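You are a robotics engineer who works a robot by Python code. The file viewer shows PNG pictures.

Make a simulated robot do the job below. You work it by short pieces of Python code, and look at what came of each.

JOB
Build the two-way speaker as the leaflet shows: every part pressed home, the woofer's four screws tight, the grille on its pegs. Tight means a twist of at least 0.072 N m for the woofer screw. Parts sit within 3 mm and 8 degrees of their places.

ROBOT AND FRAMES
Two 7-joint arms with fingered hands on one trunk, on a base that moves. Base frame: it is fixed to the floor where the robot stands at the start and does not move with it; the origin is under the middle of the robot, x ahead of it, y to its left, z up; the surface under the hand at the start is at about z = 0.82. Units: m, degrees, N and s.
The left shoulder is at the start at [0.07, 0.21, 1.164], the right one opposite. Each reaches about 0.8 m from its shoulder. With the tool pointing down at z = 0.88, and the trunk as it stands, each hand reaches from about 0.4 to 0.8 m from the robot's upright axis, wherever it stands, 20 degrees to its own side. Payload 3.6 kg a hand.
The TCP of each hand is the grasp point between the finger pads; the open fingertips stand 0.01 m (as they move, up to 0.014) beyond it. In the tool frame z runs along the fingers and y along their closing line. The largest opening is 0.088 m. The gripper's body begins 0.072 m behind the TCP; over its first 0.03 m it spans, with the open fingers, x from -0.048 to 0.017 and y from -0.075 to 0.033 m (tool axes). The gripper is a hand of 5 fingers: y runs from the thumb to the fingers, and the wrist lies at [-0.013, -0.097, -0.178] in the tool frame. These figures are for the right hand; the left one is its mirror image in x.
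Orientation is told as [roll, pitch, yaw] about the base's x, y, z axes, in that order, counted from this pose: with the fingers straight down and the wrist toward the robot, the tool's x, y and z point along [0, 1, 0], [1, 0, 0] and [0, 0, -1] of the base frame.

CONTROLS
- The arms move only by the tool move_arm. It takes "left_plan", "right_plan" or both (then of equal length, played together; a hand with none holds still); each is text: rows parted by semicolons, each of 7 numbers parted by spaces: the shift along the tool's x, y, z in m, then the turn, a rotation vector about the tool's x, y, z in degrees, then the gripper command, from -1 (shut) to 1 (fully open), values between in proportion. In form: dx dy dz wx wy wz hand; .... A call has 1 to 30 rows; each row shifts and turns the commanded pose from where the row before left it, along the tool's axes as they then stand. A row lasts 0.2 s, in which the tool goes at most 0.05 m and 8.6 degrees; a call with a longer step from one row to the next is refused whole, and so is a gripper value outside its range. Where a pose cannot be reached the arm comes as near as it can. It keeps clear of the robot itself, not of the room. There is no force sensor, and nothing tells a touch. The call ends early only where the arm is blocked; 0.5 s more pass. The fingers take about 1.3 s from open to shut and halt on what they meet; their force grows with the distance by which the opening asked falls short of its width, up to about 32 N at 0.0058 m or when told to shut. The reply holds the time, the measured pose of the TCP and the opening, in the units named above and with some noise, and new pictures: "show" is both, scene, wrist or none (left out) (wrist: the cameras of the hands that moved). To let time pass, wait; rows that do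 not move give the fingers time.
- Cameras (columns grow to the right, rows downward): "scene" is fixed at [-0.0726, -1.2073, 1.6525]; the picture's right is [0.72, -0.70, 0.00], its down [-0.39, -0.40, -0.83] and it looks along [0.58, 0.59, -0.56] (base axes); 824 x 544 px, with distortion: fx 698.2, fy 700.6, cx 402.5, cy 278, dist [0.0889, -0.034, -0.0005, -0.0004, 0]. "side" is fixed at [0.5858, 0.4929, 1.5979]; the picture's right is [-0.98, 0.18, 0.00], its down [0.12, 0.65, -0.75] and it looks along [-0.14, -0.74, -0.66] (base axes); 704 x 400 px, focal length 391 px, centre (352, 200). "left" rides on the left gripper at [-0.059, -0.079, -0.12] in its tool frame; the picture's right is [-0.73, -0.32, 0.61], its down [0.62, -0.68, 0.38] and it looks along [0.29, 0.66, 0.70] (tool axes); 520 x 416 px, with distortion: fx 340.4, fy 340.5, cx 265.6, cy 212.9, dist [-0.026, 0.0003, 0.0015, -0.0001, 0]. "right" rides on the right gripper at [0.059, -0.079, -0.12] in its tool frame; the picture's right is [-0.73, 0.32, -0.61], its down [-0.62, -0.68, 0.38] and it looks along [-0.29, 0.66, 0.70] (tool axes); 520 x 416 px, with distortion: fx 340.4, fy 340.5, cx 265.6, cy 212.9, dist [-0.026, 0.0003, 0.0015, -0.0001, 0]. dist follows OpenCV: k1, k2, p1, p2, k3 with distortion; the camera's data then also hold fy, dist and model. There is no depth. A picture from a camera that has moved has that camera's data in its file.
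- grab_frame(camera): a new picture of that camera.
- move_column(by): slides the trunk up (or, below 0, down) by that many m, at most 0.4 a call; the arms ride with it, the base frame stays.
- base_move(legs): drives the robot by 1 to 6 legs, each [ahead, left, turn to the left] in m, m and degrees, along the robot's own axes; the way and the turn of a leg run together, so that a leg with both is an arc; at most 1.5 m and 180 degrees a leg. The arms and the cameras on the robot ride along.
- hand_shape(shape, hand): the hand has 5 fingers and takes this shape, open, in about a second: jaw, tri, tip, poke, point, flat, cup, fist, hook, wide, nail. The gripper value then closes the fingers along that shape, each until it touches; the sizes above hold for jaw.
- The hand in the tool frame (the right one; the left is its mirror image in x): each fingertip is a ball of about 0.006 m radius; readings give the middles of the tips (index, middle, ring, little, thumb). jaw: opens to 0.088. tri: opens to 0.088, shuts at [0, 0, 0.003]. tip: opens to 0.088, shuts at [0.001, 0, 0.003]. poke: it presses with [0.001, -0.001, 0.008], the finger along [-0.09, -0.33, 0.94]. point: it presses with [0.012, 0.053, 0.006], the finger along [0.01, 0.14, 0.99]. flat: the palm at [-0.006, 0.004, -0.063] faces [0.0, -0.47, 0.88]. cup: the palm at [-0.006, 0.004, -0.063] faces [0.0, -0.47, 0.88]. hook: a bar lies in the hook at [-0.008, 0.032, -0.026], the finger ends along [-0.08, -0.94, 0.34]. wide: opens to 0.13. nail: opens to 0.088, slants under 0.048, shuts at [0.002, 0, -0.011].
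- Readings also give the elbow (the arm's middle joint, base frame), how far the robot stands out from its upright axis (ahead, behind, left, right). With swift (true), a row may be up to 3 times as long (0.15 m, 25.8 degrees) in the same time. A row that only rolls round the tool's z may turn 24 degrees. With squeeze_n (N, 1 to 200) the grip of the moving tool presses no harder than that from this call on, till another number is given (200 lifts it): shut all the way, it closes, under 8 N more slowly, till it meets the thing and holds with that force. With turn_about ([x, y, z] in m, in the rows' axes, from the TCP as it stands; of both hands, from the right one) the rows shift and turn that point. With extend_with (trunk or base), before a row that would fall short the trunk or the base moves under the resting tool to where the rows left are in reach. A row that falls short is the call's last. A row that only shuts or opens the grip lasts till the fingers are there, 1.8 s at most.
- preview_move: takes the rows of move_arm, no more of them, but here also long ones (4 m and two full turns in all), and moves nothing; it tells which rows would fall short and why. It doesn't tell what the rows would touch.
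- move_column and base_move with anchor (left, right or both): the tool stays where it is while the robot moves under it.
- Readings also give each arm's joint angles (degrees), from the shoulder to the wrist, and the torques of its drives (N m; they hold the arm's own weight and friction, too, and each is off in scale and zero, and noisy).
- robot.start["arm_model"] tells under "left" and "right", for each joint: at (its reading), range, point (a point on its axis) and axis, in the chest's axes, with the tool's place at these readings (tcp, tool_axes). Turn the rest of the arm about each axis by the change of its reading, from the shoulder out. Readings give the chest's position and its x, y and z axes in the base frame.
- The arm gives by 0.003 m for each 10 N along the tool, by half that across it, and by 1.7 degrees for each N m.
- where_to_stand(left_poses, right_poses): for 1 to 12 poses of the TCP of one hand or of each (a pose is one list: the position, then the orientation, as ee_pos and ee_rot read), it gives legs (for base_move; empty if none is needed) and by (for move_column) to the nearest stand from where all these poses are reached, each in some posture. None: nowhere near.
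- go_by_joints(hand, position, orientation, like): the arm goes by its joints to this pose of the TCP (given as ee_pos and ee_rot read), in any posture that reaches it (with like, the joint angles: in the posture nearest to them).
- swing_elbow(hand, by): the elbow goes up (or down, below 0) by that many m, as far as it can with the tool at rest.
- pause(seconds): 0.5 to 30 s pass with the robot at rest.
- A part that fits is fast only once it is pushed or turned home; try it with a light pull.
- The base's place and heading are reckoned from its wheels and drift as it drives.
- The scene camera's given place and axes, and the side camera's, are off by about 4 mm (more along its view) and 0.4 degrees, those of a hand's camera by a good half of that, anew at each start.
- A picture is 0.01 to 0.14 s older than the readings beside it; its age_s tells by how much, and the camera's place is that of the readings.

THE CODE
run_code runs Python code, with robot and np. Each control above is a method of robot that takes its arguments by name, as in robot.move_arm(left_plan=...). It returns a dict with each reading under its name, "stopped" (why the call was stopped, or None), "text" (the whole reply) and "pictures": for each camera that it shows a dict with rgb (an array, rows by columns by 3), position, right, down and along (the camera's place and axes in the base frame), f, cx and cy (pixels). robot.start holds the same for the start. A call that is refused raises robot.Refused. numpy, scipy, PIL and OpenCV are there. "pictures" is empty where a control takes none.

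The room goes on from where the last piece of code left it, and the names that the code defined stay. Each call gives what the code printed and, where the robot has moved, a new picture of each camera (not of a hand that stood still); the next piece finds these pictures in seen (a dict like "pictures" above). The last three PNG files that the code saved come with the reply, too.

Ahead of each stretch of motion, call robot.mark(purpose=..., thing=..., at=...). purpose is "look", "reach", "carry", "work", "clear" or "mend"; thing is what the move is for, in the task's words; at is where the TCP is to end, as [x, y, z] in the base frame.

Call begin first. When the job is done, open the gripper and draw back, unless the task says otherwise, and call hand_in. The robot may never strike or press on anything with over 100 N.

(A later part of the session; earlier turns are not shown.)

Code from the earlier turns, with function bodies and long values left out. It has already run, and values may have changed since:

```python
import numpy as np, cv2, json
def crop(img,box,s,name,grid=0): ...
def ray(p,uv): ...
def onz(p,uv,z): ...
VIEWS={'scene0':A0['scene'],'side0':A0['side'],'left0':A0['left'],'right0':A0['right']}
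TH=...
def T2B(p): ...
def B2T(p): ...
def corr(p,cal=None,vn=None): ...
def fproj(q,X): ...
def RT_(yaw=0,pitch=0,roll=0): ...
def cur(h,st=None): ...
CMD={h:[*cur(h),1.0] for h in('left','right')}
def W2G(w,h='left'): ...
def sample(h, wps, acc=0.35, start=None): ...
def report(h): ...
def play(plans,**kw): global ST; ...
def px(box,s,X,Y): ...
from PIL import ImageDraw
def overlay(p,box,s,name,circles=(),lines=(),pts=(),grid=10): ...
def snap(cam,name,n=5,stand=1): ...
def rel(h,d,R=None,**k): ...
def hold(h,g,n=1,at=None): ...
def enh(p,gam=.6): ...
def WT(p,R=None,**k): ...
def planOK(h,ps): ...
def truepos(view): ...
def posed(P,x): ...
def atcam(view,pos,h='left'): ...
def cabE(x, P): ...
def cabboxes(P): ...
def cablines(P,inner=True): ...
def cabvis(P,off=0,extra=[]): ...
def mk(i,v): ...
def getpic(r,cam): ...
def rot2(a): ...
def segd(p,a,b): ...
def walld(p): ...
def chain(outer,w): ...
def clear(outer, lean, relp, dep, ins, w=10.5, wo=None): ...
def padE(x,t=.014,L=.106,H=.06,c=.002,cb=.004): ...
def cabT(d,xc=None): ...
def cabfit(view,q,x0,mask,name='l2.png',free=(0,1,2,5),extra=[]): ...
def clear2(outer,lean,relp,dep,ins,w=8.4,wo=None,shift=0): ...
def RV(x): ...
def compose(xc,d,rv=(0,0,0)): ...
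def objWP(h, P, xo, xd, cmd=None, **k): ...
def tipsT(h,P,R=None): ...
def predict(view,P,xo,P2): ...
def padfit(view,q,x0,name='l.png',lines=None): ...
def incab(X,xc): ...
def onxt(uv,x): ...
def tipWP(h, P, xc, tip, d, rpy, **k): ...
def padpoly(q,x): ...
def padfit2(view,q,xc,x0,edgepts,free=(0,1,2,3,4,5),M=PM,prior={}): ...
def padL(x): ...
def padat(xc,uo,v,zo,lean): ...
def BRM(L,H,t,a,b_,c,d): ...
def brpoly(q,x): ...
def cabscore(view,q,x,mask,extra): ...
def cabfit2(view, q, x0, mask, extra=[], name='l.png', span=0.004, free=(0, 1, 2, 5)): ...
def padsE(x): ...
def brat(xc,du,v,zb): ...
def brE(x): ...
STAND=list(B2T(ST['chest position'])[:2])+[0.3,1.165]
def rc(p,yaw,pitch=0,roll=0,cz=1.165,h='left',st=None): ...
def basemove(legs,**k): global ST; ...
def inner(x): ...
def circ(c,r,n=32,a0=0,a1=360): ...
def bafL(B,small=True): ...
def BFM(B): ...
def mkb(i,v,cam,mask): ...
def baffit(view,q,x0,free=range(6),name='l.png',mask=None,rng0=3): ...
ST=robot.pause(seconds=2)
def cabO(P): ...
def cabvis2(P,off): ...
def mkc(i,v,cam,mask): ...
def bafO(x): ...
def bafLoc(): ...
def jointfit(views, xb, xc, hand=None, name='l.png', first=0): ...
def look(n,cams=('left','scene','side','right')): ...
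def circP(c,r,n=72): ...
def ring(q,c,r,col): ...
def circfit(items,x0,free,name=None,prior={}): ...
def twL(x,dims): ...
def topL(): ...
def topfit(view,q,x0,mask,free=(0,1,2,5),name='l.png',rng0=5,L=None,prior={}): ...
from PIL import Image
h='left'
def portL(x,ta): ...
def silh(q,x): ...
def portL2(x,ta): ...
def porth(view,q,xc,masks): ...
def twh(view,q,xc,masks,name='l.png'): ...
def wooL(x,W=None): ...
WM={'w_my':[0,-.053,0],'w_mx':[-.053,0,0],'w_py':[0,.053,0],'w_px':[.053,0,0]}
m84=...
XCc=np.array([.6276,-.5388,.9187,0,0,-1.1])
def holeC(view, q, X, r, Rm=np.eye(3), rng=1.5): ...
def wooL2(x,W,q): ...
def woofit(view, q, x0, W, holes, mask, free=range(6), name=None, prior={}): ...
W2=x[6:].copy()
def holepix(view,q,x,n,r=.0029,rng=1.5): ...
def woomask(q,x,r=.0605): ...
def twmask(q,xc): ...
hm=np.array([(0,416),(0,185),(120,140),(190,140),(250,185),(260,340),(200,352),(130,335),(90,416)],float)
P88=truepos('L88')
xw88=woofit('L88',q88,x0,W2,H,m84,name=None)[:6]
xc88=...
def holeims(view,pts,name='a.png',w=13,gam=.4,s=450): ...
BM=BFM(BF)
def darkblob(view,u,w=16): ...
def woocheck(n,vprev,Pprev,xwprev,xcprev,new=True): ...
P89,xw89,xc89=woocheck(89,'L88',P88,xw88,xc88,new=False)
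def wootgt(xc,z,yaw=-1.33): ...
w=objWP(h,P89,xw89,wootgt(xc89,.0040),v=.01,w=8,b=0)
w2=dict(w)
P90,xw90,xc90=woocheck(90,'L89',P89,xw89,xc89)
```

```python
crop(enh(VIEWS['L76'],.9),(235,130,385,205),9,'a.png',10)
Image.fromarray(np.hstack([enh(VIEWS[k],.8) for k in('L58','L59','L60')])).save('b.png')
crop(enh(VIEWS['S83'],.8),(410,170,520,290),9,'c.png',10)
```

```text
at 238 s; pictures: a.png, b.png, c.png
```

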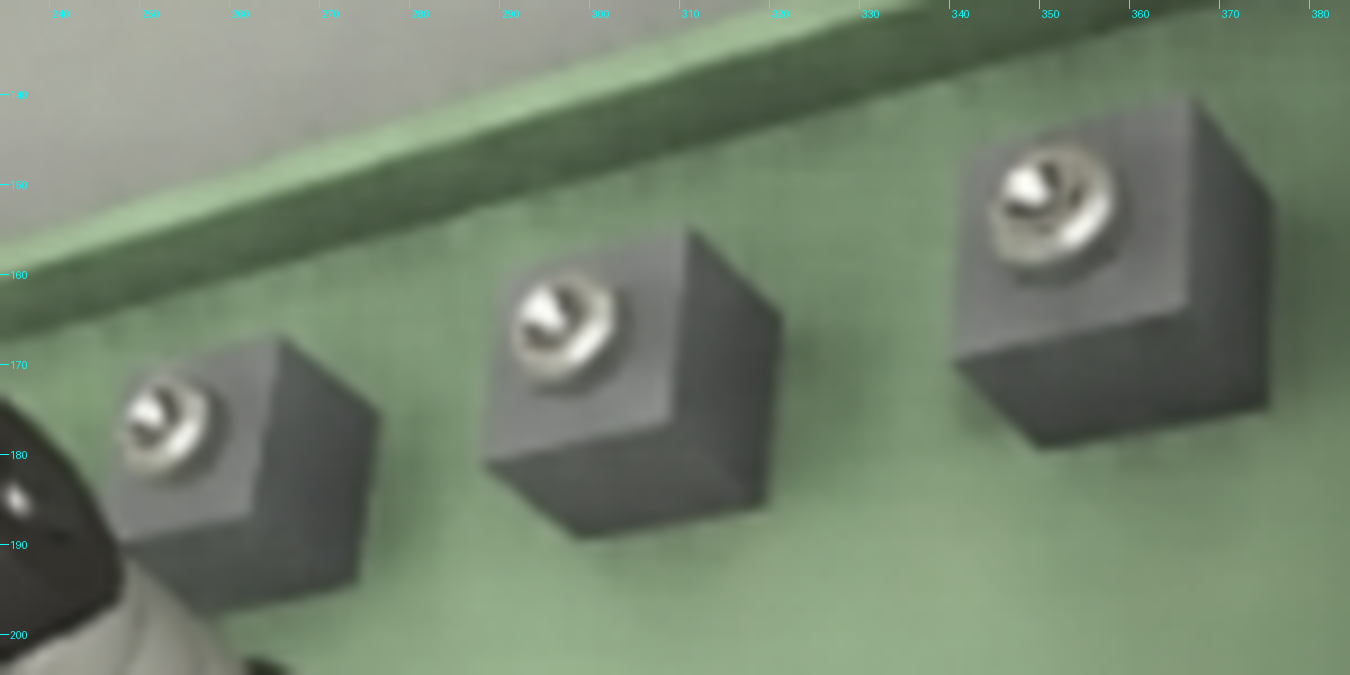

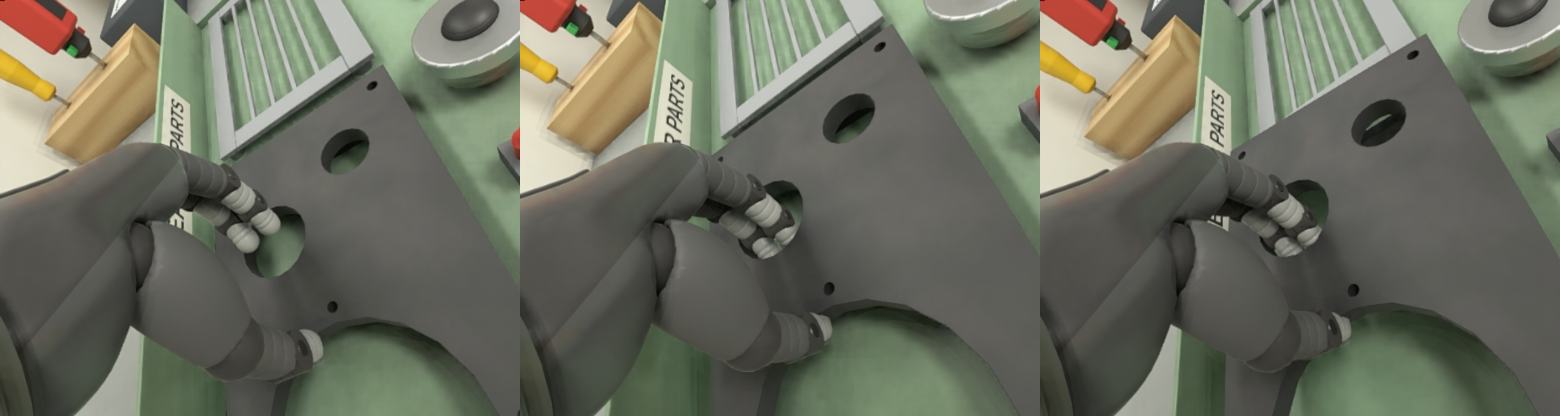

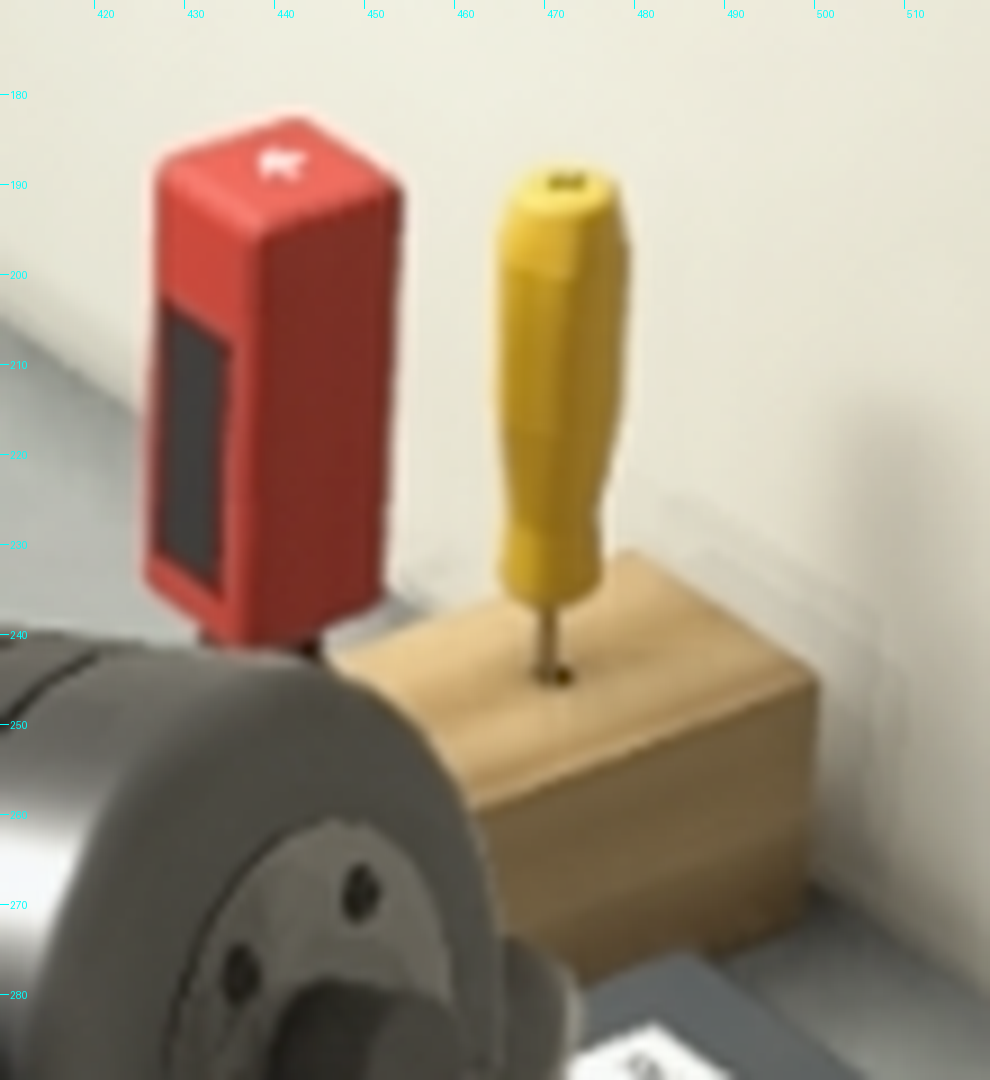

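```python
qs=corr(VIEWS['S83']); qd=corr(VIEWS['D83'])
L=[]
for u,z,col in ((0.385,0.82,(255,255,0)),(0.40,0.5,(0,255,255)),(0.40,0.2,(255,0,255)),(0.344,0.2,(255,0,0))):
    L.append((fproj(qs,T2B(np.linspace([u,-.6,z],[u,.5,z],20))),col))
overlay(enh(VIEWS['S83'],.6),(60,180,300,544),3,'a.png',lines=L,grid=20)
b=np.array(STAND); print(STAND,B2T([b[0],b[1],0]))
L=[]
for z,col in ((0.1,(255,0,0)),(0.2,(0,255,0)),(0.3,(0,255,255))):
    c=B2T([b[0],b[1],0]); sq=np.array([[-1,-1],[1,-1],[1,1],[-1,1],[-1,-1]])*.267+c[:2]
    L.append((fproj(qd,T2B(np.c_[sq,np.full(5,z)])),col))
overlay(enh(VIEWS['D83'],.6),(340,150,560,400),5,'b.png',lines=L,grid=20)
DR=np.array([0.865,-0.2645,1.047])
for du in (0,.015,.03):
    st=list(STAND); st[:2]=np.array(st[:2])+T2B([du,0,0])[:2]
    print(du,[(p,rc(DR-[0,0,.04],0,p,cz=1.2,st=st)[0],rc(DR+[0,0,.04],0,p,cz=1.2,st=st)[0],rc(DR-[0,0,.04],0,p,cz=1.2,st=st)[1][3]) for p in (0,-4,-8,-12)])
r=robot.where_to_stand(left_poses=[list(T2B(DR-[0,0,.04]))+[0,0,TH],list(T2B(DR+[0,0,.04]))+[0,0,TH]]); print(r['text'] if isinstance(r,dict) else r)
```

```text
[np.float64(0.08007760302517776), np.float64(-0.4271930447628356), 0.3, 1.165] [ 0.1524 -0.4071  0.    ]
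0 [(0, np.float64(25.8), np.float64(29.0), 7), (-4, np.float64(13.7), np.float64(15.3), 4), (-8, np.float64(0.0), np.float64(0.3), 18), (-12, np.float64(0.0), np.float64(0.0), 34)]
0.015 [(0, np.float64(8.8), np.float64(11.9), 19), (-4, np.float64(0.0), np.float64(0.0), 25), (-8, np.float64(0.0), np.float64(0.0), 38), (-12, np.float64(0.0), np.float64(0.0), 45)]
0.03 [(0, np.float64(0.0), np.float64(0.0), 29), (-4, np.float64(0.0), np.float64(0.0), 40), (-8, np.float64(0.0), np.float64(0.0), 48), (-12, np.float64(0.0), np.float64(0.0), 54)]
legs: [[0.0, 0.075, 0.0], [0.0, 0.0, -60.0]]
by: 0.0
at 238 s; pictures: scene, side, a.png, b.png
```

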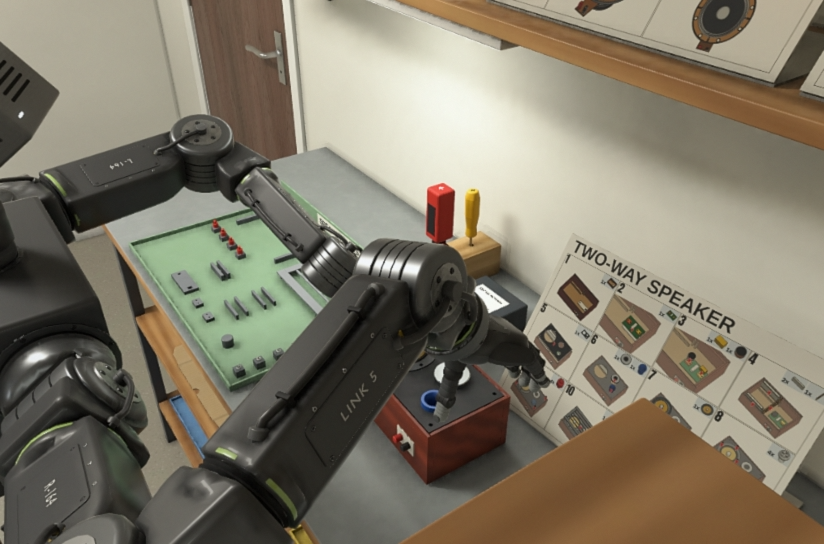

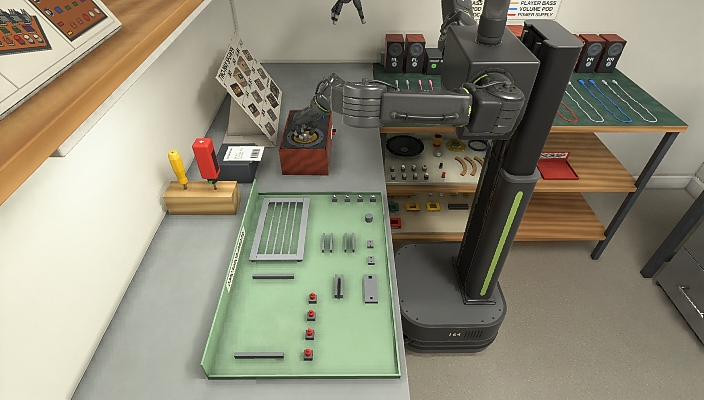

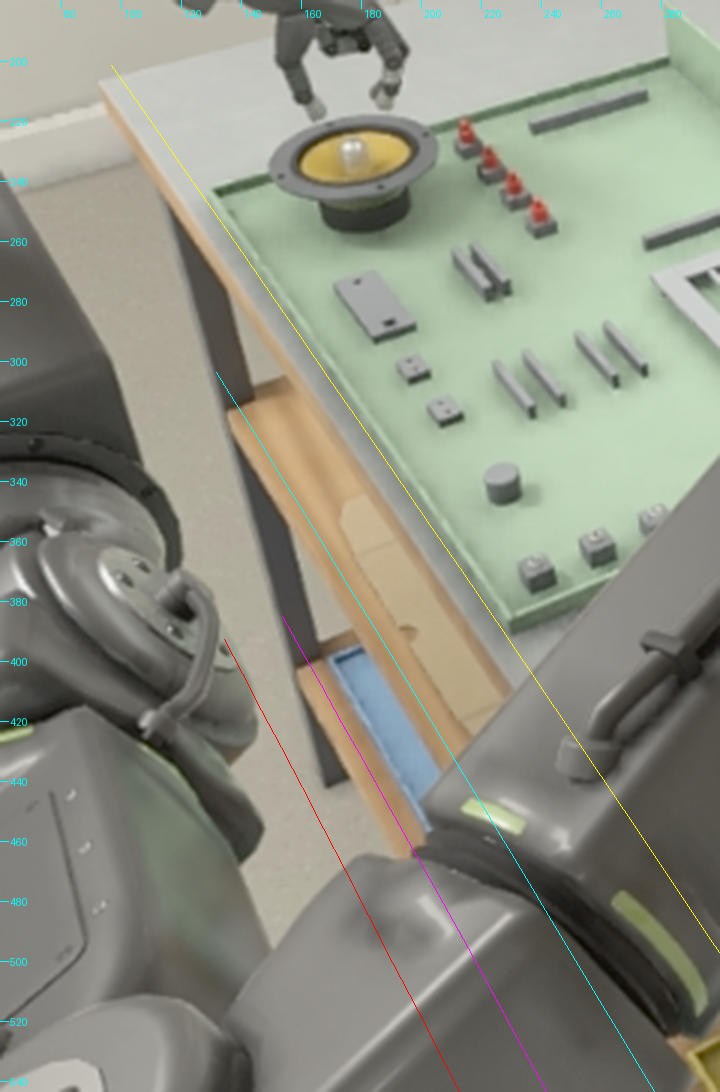

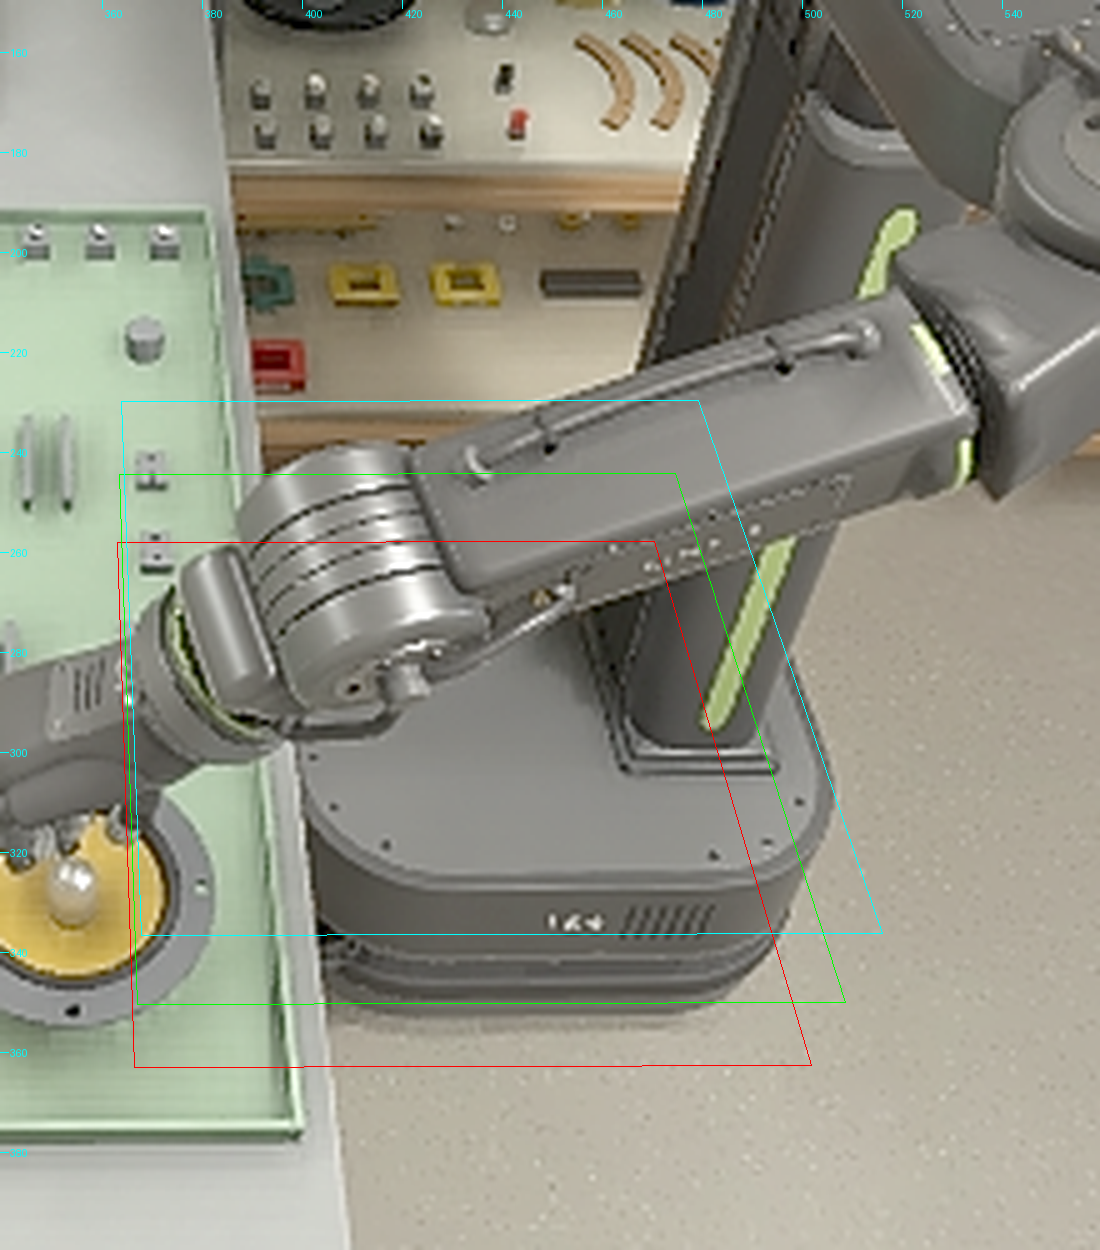

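```python
b=(60,180,300,544)
foot=B2T(onz(qs,px(b,3,324,785),0.0)); print('leg foot',foot)
for nm,XY in (('mid shelf corner',(228,410)),('low shelf corner',(298,670))):
    c,v=ray(qs,px(b,3,*XY)); c=B2T(c); v=B2T(v[0]); t=(foot[1]-.03-c[1])/v[1]; print(nm,c+v*t)
L=[]
for z,col in ((0.2,(0,255,0)),(0.3,(0,255,255))):
    sq=np.array([[-1,-1],[1,-1],[1,1],[-1,1],[-1,-1]])*.267+np.array(STAND[:2])
    L.append((fproj(qd,T2B(np.c_[sq,np.full(5,z)])),col))
overlay(enh(VIEWS['D82'],.6),(360,200,540,380),5,'b.png',lines=L,grid=20)
```

```text
leg foot [ 0.3919  0.4613 -0.    ]
mid shelf corner [0.3902 0.4313 0.5052]
low shelf corner [0.3909 0.4313 0.1875]
at 238 s; pictures: b.png
```

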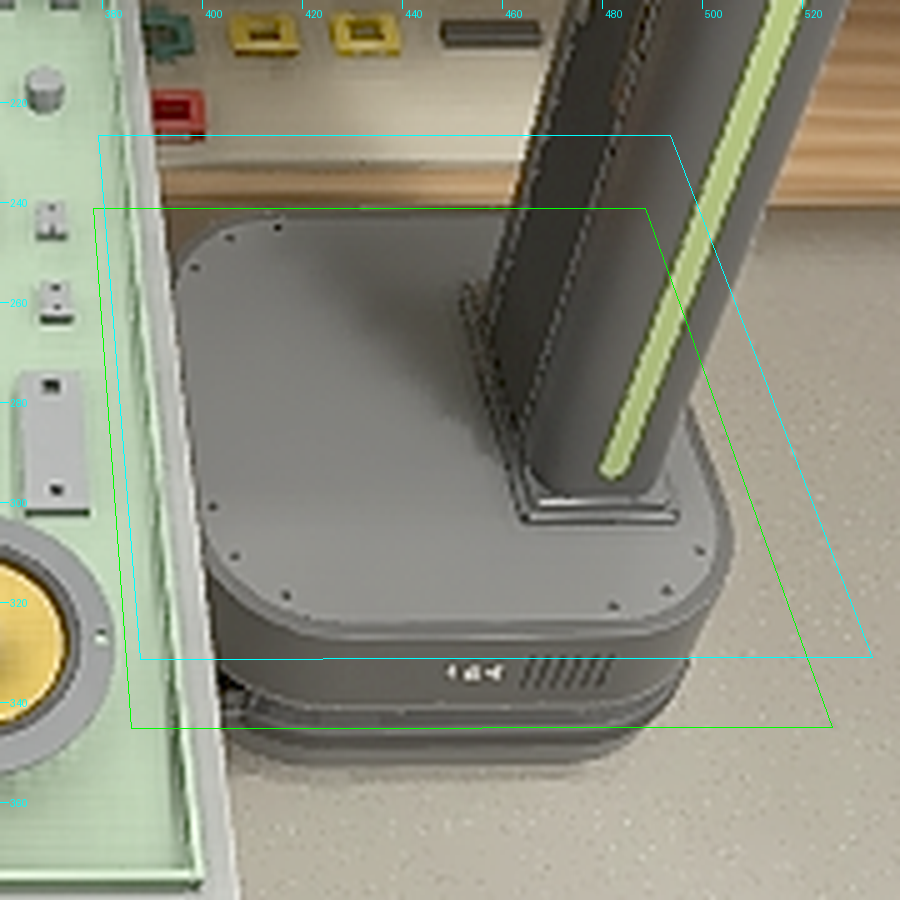

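```python
robot.mark(purpose='clear',thing='woofer',at=list(CMD[h][0]+[0,0,.07]))
ps=sample(h,[rel(h,[-.0008,.0006,.0012],v=.02)]); ps+=hold(h,W2G(.029),1,at=ps[-1])
play({h:ps},squeeze_n=6)
def column(by,**k):
    global ST
    c0=ST['chest position'][2]; e0={a:cur(a)[0] for a in CMD}
    ST=robot.move_column(by=by,**k); print('chest',c0,'->',ST['chest position'][2],ST['stopped'])
    for a in CMD:
        if k.get('anchor') not in (a,'both'): CMD[a][0]=CMD[a][0]+[0,0,by]
        report(a)
column(.07)
snap('left','L92',n=12); look(92,('scene','side','right'))
P92=truepos('L92'); q92=atcam('L92',P92)
crop(enh(VIEWS['L92'],.55),(230,190,470,416),5,'a.png',10)
```

```text
TEXT: ["left joints allow a turn about the tool's z of: [50.0, -70.0]"]
left t 239.8 T [ 0.626  -0.4816  0.9253] rpy [-0.9 -2.3 -7.6] err mm [-1.4  0.8  1.1] deg [-0.4  0.2  0.1] w 0.0276 chest 1.1653 
   q [96.6, 10.8, -109.8, 94.3, 53.2, -64.3, 90.2] 
   tq [19.24, 0.06, 4.72, -0.52, -0.47, 0.0, 0.08] stopped None
chest 1.1653 -> 1.2302 None
left t 241.3 T [ 0.6274 -0.482   0.994 ] rpy [-0.9 -2.3 -7.6] err mm [-0.   0.5 -0.2] deg [-0.4  0.2  0.1] w 0.0273 chest 1.2302 
   q [97.3, 10.8, -110.0, 94.6, 53.8, -64.2, 90.3] 
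   tq [19.6, 0.81, 4.8, -0.4, -0.41, -0.08, 0.07] stopped None
right t 241.3 T [ 0.4901 -0.8278  1.237 ] rpy [0.2 0.1 0.7] err mm [ 3.5  1.1 -0.3] deg [0.1 0.  0.1] w 0.0878 chest 1.2302 
   q [32.4, 110.8, -8.6, 116.6, 103.6, -69.2, 23.3] 
   tq [3.55, 9.12, 5.74, -2.38, -0.06, 0.37, 0.02] stopped None
L92 tool by cam pose [ 0.6272 -0.4823  0.9939] minus cmd [-0.2  0.2 -0.3] [0.04 0.14 0.08]
R92 tool by cam pose [ 0.4901 -0.8269  1.2382] minus cmd [3.5 2.  0.9] [-0.12 -0.03 -0.  ]
at 241 s; pictures: scene, right, left, side, a.png
```

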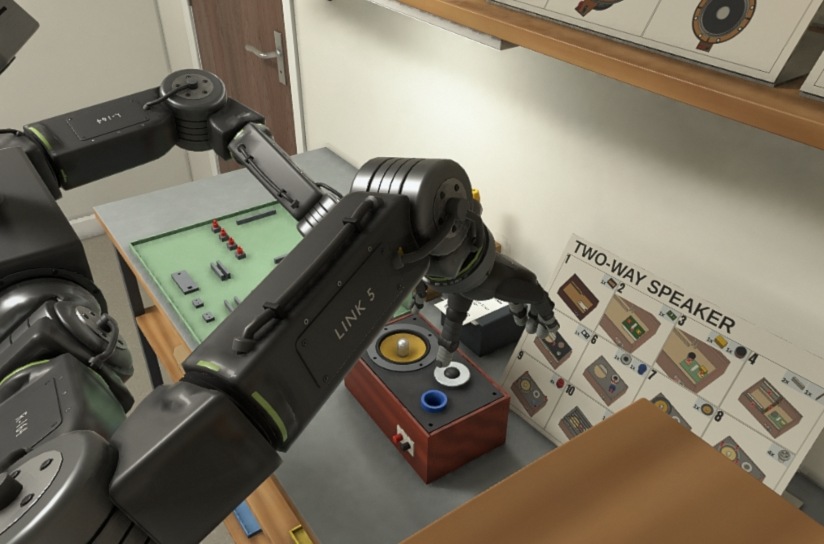

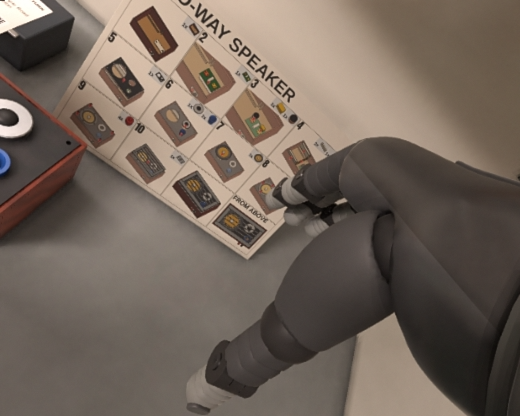

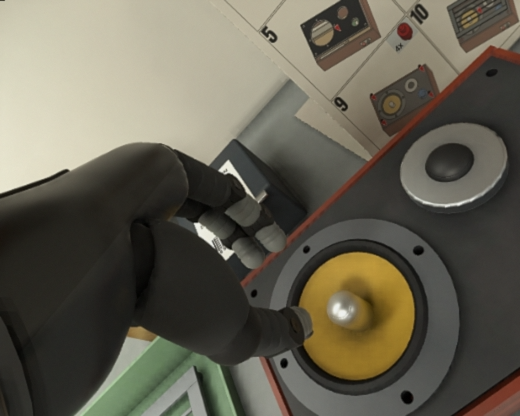

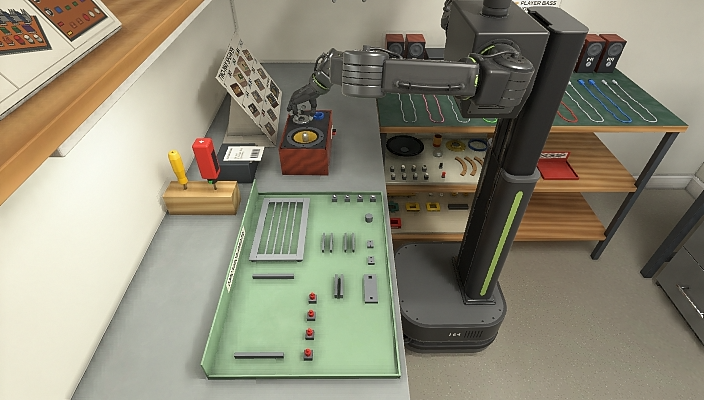

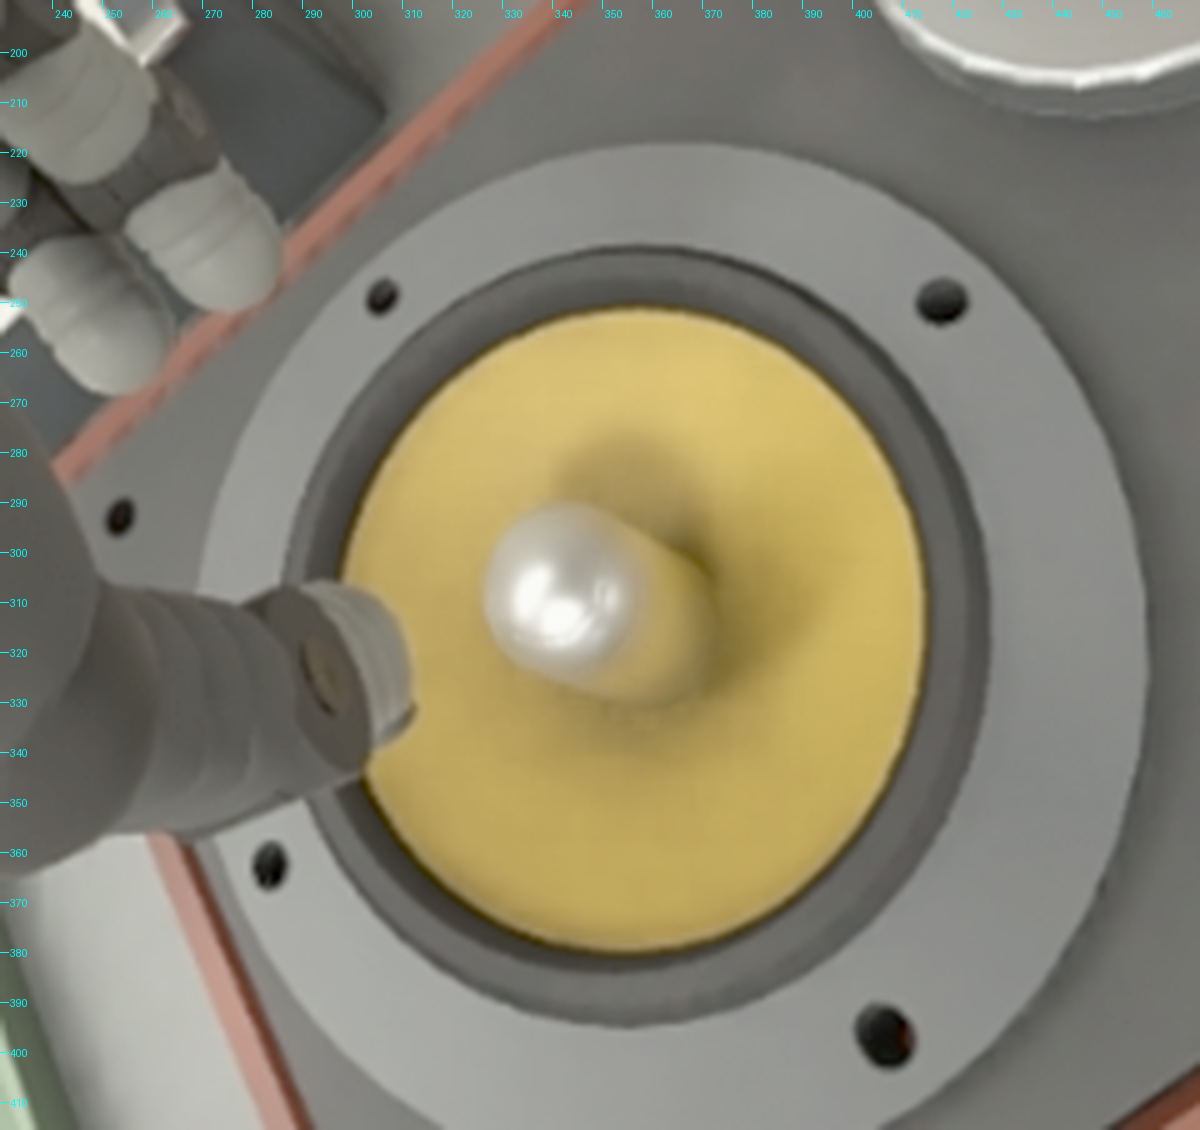

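```python
x0=np.r_[.6278,-.4837,.9225,0,0,-1.4]; H={}
for k in WM:
    u=darkblob('L92',fproj(q92,T2B(posed(np.array(WM[k]),x0)))[0],w=9); X=B2T(onz(q92,u,x0[2]))
    H[k]=fproj(q92,T2B(holeC('L92',q92,X,.0029,RV(x0),1.5)))[0]
m92=[np.array([(0,416),(0,185),(120,140),(190,140),(245,175),(278,212),(289,245),(262,272),(246,275),(250,304),(300,303),(315,322),(312,340),(268,360),(235,368),(130,335),(90,416)],float)]
xw92=woofit('L92',q92,x0,W2,H,m92)[:6]
xc92=topfit('L92',q92,XCc,m92+[woomask(q92,xw92),twmask(q92,XCc)])
print('woofer in cab',incab(xw92[:3],xc92)*1000,xw92[3:],xc92[5])
for nm in ('mx','my','px','py'): print(nm,(posed(np.array(WM['w_'+nm]),xw92)-posed(np.array(BM['s_'+nm]),xc92))*1000)
holeims('L92',[H[k] for k in('w_mx','w_my','w_px','w_py')],'a.png',w=9,s=380)
```

```text
L92 [ 628.71 -483.7   922.46    0.26   -0.23   -1.6 ] hole res [[0.02, 0.09], [-0.07, -0.03], [0.04, 0.05], [-0.05, 0.04]] med 0.12
edgefit [ 631.65 -540.15  914.74   -1.94] n 199 med 0.2 sd [0.17 0.23 0.24 0.11]
woofer in cab [-4.8508 56.3264  7.7103] [ 0.2596 -0.2285 -1.5951] -1.9366217066993472
mx [-4.8125  1.1743  7.5023]
my [-4.4869  1.4804  7.4673]
px [-4.7938  1.8049  7.9183]
py [-5.1194  1.4988  7.9533]
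at 241 s; pictures: l.png, a.png
```

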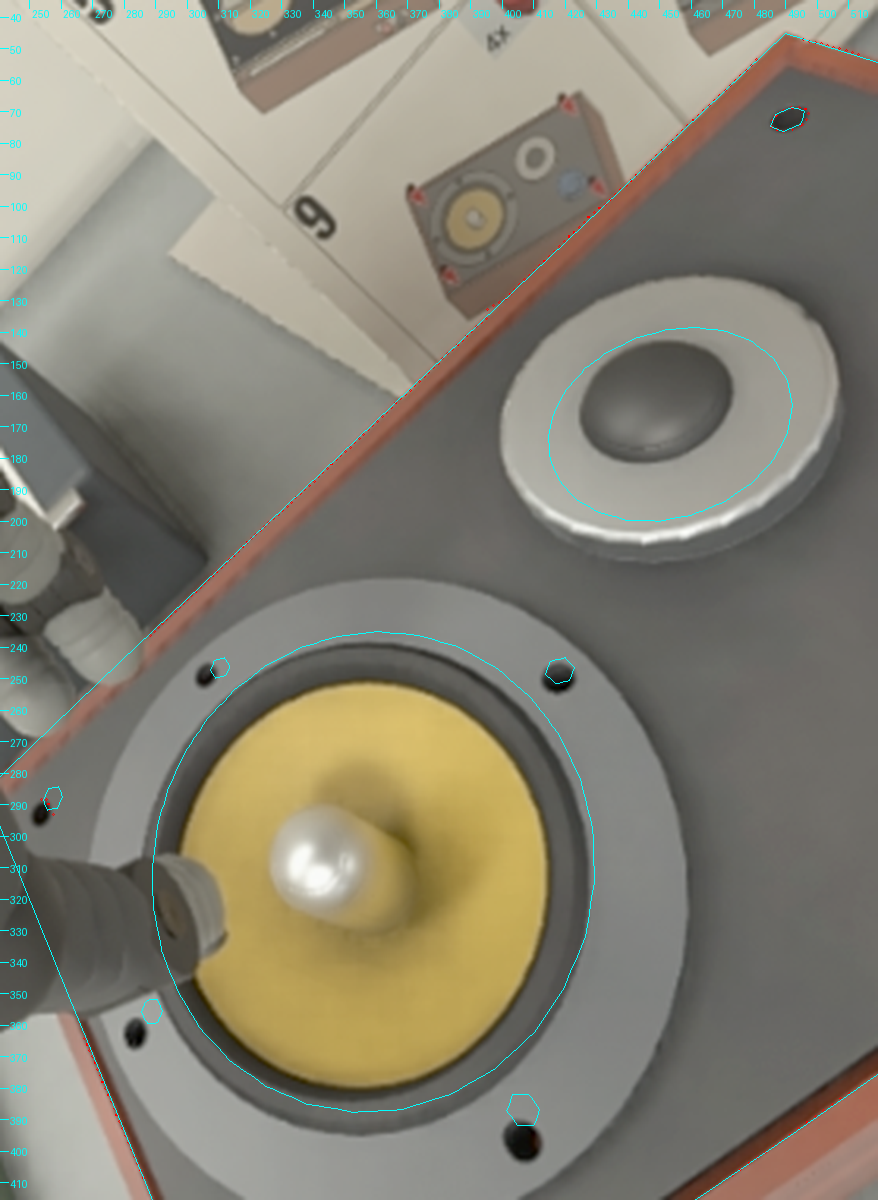

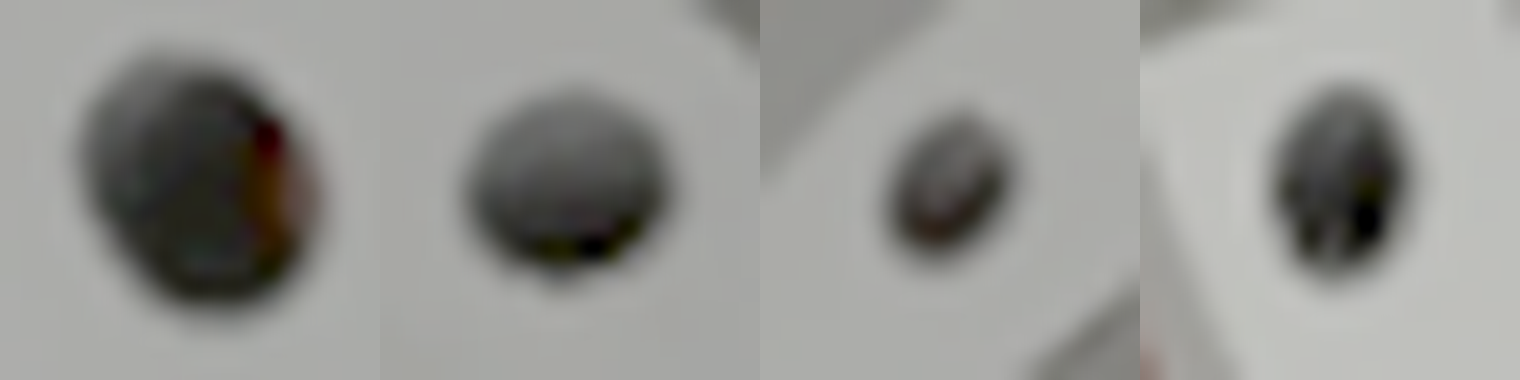

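```python
x0=xw92.copy(); x0[3:5]=0; x0[:3]=posed(np.array([0,-.055,-.003]),x0)
xc92=topfit('L92',q92,x0,m92+[woomask(q92,xw92),twmask(q92,XCc)],rng0=2)
print('woofer in cab',incab(xw92[:3],xc92)*1000,xw92[3:],xc92[5])
for nm in ('mx','my','px','py'): print(nm,(posed(np.array(WM['w_'+nm]),xw92)-posed(np.array(BM['s_'+nm]),xc92))*1000)
```

```text
edgefit [ 627.9  -537.99  918.87   -1.69] n 200 med 0.18 sd [0.35 0.22 0.35 0.12]
woofer in cab [-0.7971 54.2943  3.588 ] [ 0.2596 -0.2285 -1.5951] -1.6912869159924042
mx [-0.8197 -0.7704  3.38  ]
my [-0.7281 -0.6839  3.345 ]
px [-0.8154 -0.5934  3.796 ]
py [-0.907  -0.6799  3.8311]
at 241 s; pictures: l.png
```

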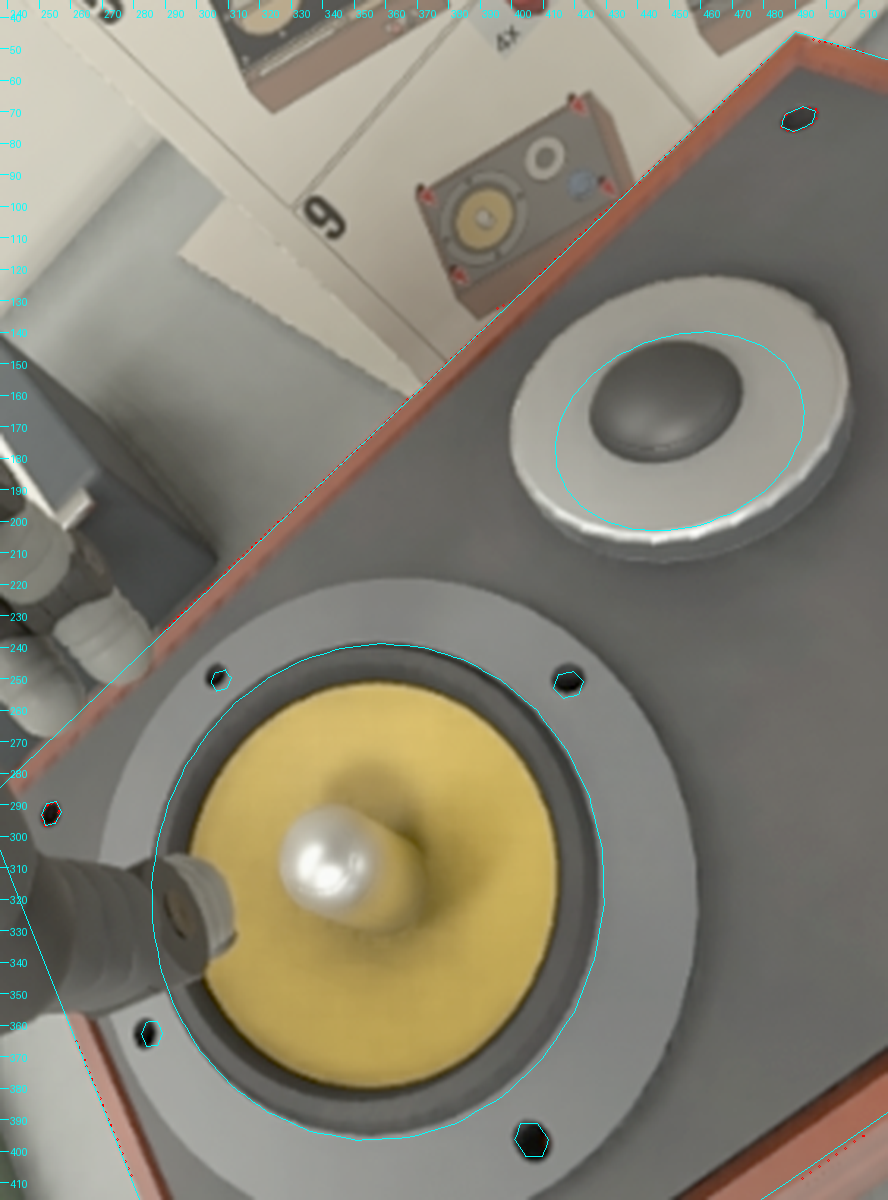

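```python
def tri2(pairs):
    A=np.zeros((3,3)); b=np.zeros(3)
    for q,u in pairs:
        c,v=ray(q,u); v=v[0]/np.linalg.norm(v[0]); M=np.eye(3)-np.outer(v,v); A+=M; b+=M@c
    X=np.linalg.solve(A,b); return B2T(X),[np.round(fproj(q,X)[0]-u,1) for q,u in pairs]
print('lamp end',tri2([(qs,(500,50)),(qd,(63,156))]))
robot.mark(purpose='reach',thing='power driver',at=list(T2B(DR-[0,0,.018])))
pre={a:cur(a)[0].copy() for a in CMD}; precmd={a:CMD[a][0].copy() for a in CMD}
basemove([[0.028,0,0]])
print(ST['robot x, y, heading'],[B2T(cur(a)[0]-pre[a])*1000 for a in CMD])
look(93,('left','side'))
```

```text
lamp end (array([ 1.1078, -0.0926,  1.1709]), [array([-13.9,  23.1]), array([-22.4, -20.1])])
base [ 0.0722 -0.4241] -9.3 -> [ 0.1049 -0.4253] -9.3 None
left t 243.0 T [ 0.6537 -0.4809  0.9953] rpy [-0.8 -2.5 -7.6] err mm [-6.4  2.7  1.1] deg [-0.3 -0.   0.1] w 0.0273 chest 1.2318 
   q [97.4, 10.9, -110.0, 94.7, 53.8, -64.2, 90.3] 
   tq [18.38, -0.17, 4.54, -0.88, -0.4, 0.09, 0.08] stopped None
right t 243.0 T [ 0.5145 -0.8277  1.2379] rpy [0.2 0.  0.7] err mm [-4.8  2.4  0.6] deg [ 0.1 -0.1  0.1] w 0.0878 chest 1.2318 
   q [32.3, 110.8, -8.5, 116.6, 103.6, -69.2, 23.4] 
   tq [3.57, 7.94, 5.4, -2.5, -0.2, 0.53, 0.02] stopped None
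[0.0302, -0.437, -9.3] [array([26.313 ,  1.0418,  1.3   ]), array([24.3475,  0.0895,  0.9   ])]
L93 tool by cam pose [ 0.6531 -0.4812  0.9967] minus cmd [-6.9  2.4  2.5] [-0.06  0.05  0.05]
at 243 s; pictures: scene, right, left, side
```

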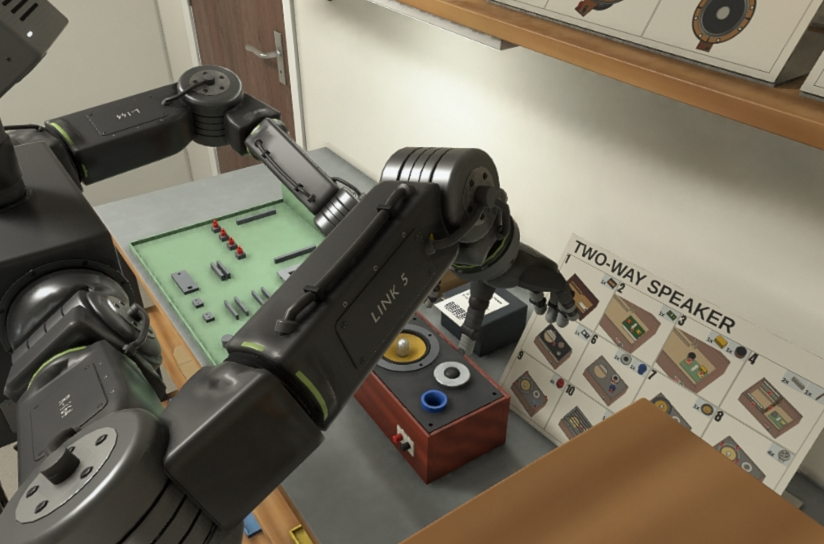

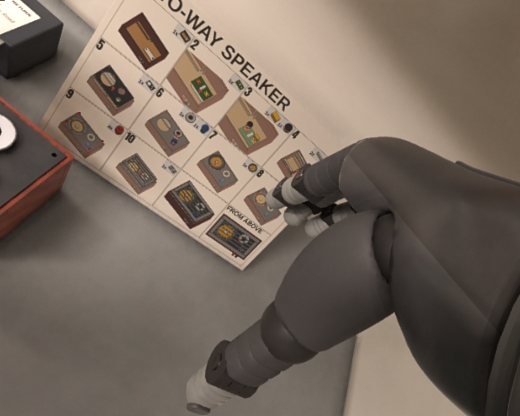

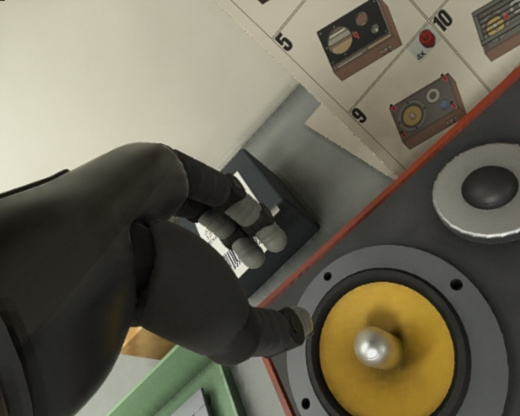

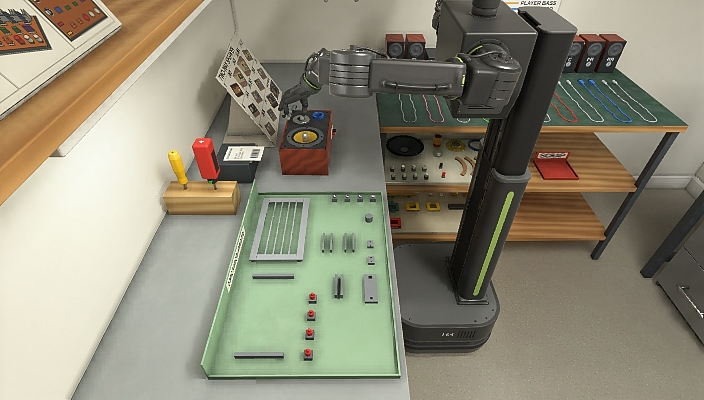

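```python
for a in CMD: CMD[a][0]=precmd[a]+T2B([.0258,.0005,0])
STAND=[STAND[0]+.0258,STAND[1]+.0005,STAND[2],1.235]
VIEWS['L93']['cmd'][0]=CMD['left'][0].copy()
P93=truepos('L93'); q93=atcam('L93',P93); H={}
for k in('w_my','w_px','w_py'):
    u=darkblob('L93',fproj(q93,T2B(posed(np.array(WM[k]),xw92)))[0],w=9); X=B2T(onz(q93,u,xw92[2]))
    H[k]=fproj(q93,T2B(holeC('L93',q93,X,.0029,RV(xw92),1.5)))[0]
xw93=woofit('L93',q93,xw92,W2,H,m92)[:6]; print(P93,B2T(CMD['left'][0]),(xw93-xw92)*[1000,1000,1000,1,1,1])
for z in (1.33,1.37): print(z,B2T(onz(qs,(502,50),z)),B2T(onz(qd,(63,156),z)),B2T(onz(qs,(330,2),z)))
Rd0=RT_(0,-1.5)
wps=[WT((0.72,-0.38,1.075),RT_(-3,-2),g=W2G(.058),b=.05),WT(DR+[-.01,-.01,.035],Rd0,b=.01,v=.18),WT(DR+[0,0,.03],Rd0,v=.08)]
ps=sample(h,wps); print(len(ps),planOK(h,ps+sample(h,[WT(DR+[0.002,0,-.02],Rd0)],start=ps[-1])))
print(rc(DR+[0,0,.03],0,-1.5,cz=1.232),rc(DR+[0,0,-.02],0,-1.5,cz=1.232))
```

```text
L93 [ 628.66 -483.17  922.92    0.61   -0.17   -1.47] hole res [[0.13, 0.02], [0.0, 0.07], [0.07, 0.05]] med 0.12
[ 0.6533 -0.4819  0.9961] [ 0.6532 -0.4819  0.9942] [-0.0435  0.5262  0.4656  0.3515  0.0543  0.1289]
1.33 [ 0.8768 -0.3903  1.33  ] [0.8228 0.2047 1.33  ] [0.8035 0.0154 1.33  ]
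1.37 [ 0.7856 -0.4908  1.37  ] [0.7721 0.2617 1.37  ] [ 0.7213 -0.135   1.37  ]
12 True
(np.float64(0.0), [86, 9, -66, 30, 55, -61, 20]) (np.float64(0.0), [81, 9, -64, 29, 52, -57, 21])
at 243 s; pictures: scene, side
```

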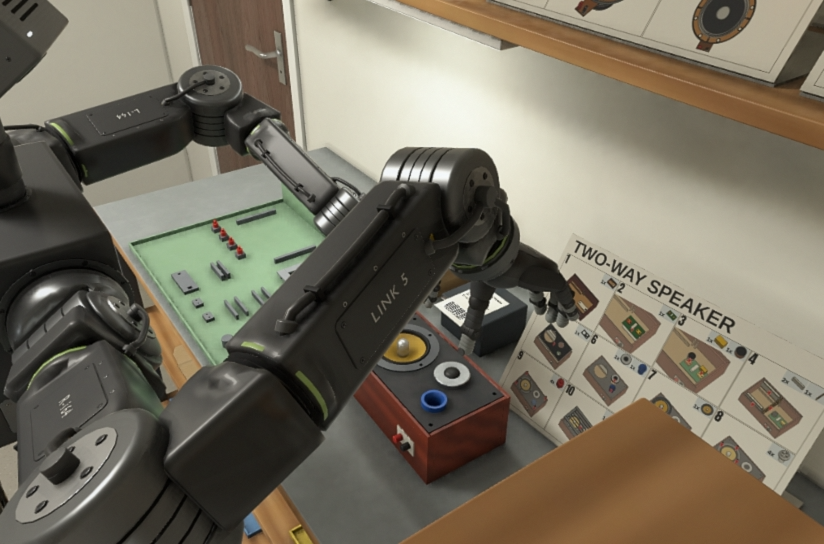

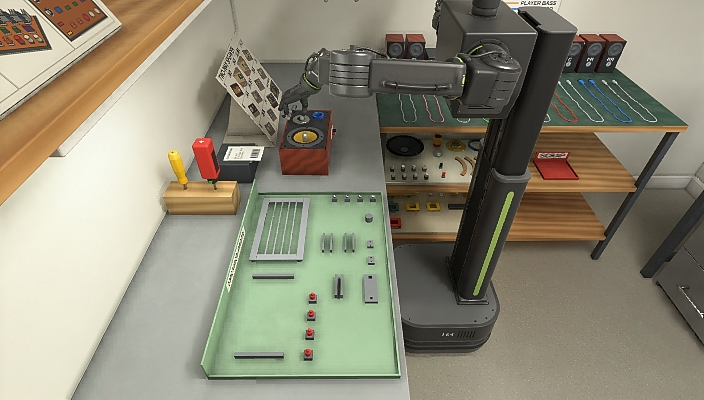

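```python
crop(enh(VIEWS['S92'],.8),(300,0,600,110),4.5,'a.png',10)
crop(enh(VIEWS['D92'],.8),(0,0,220,220),5,'b.png',10)
```

```text
at 243 s; pictures: a.png, b.png
```

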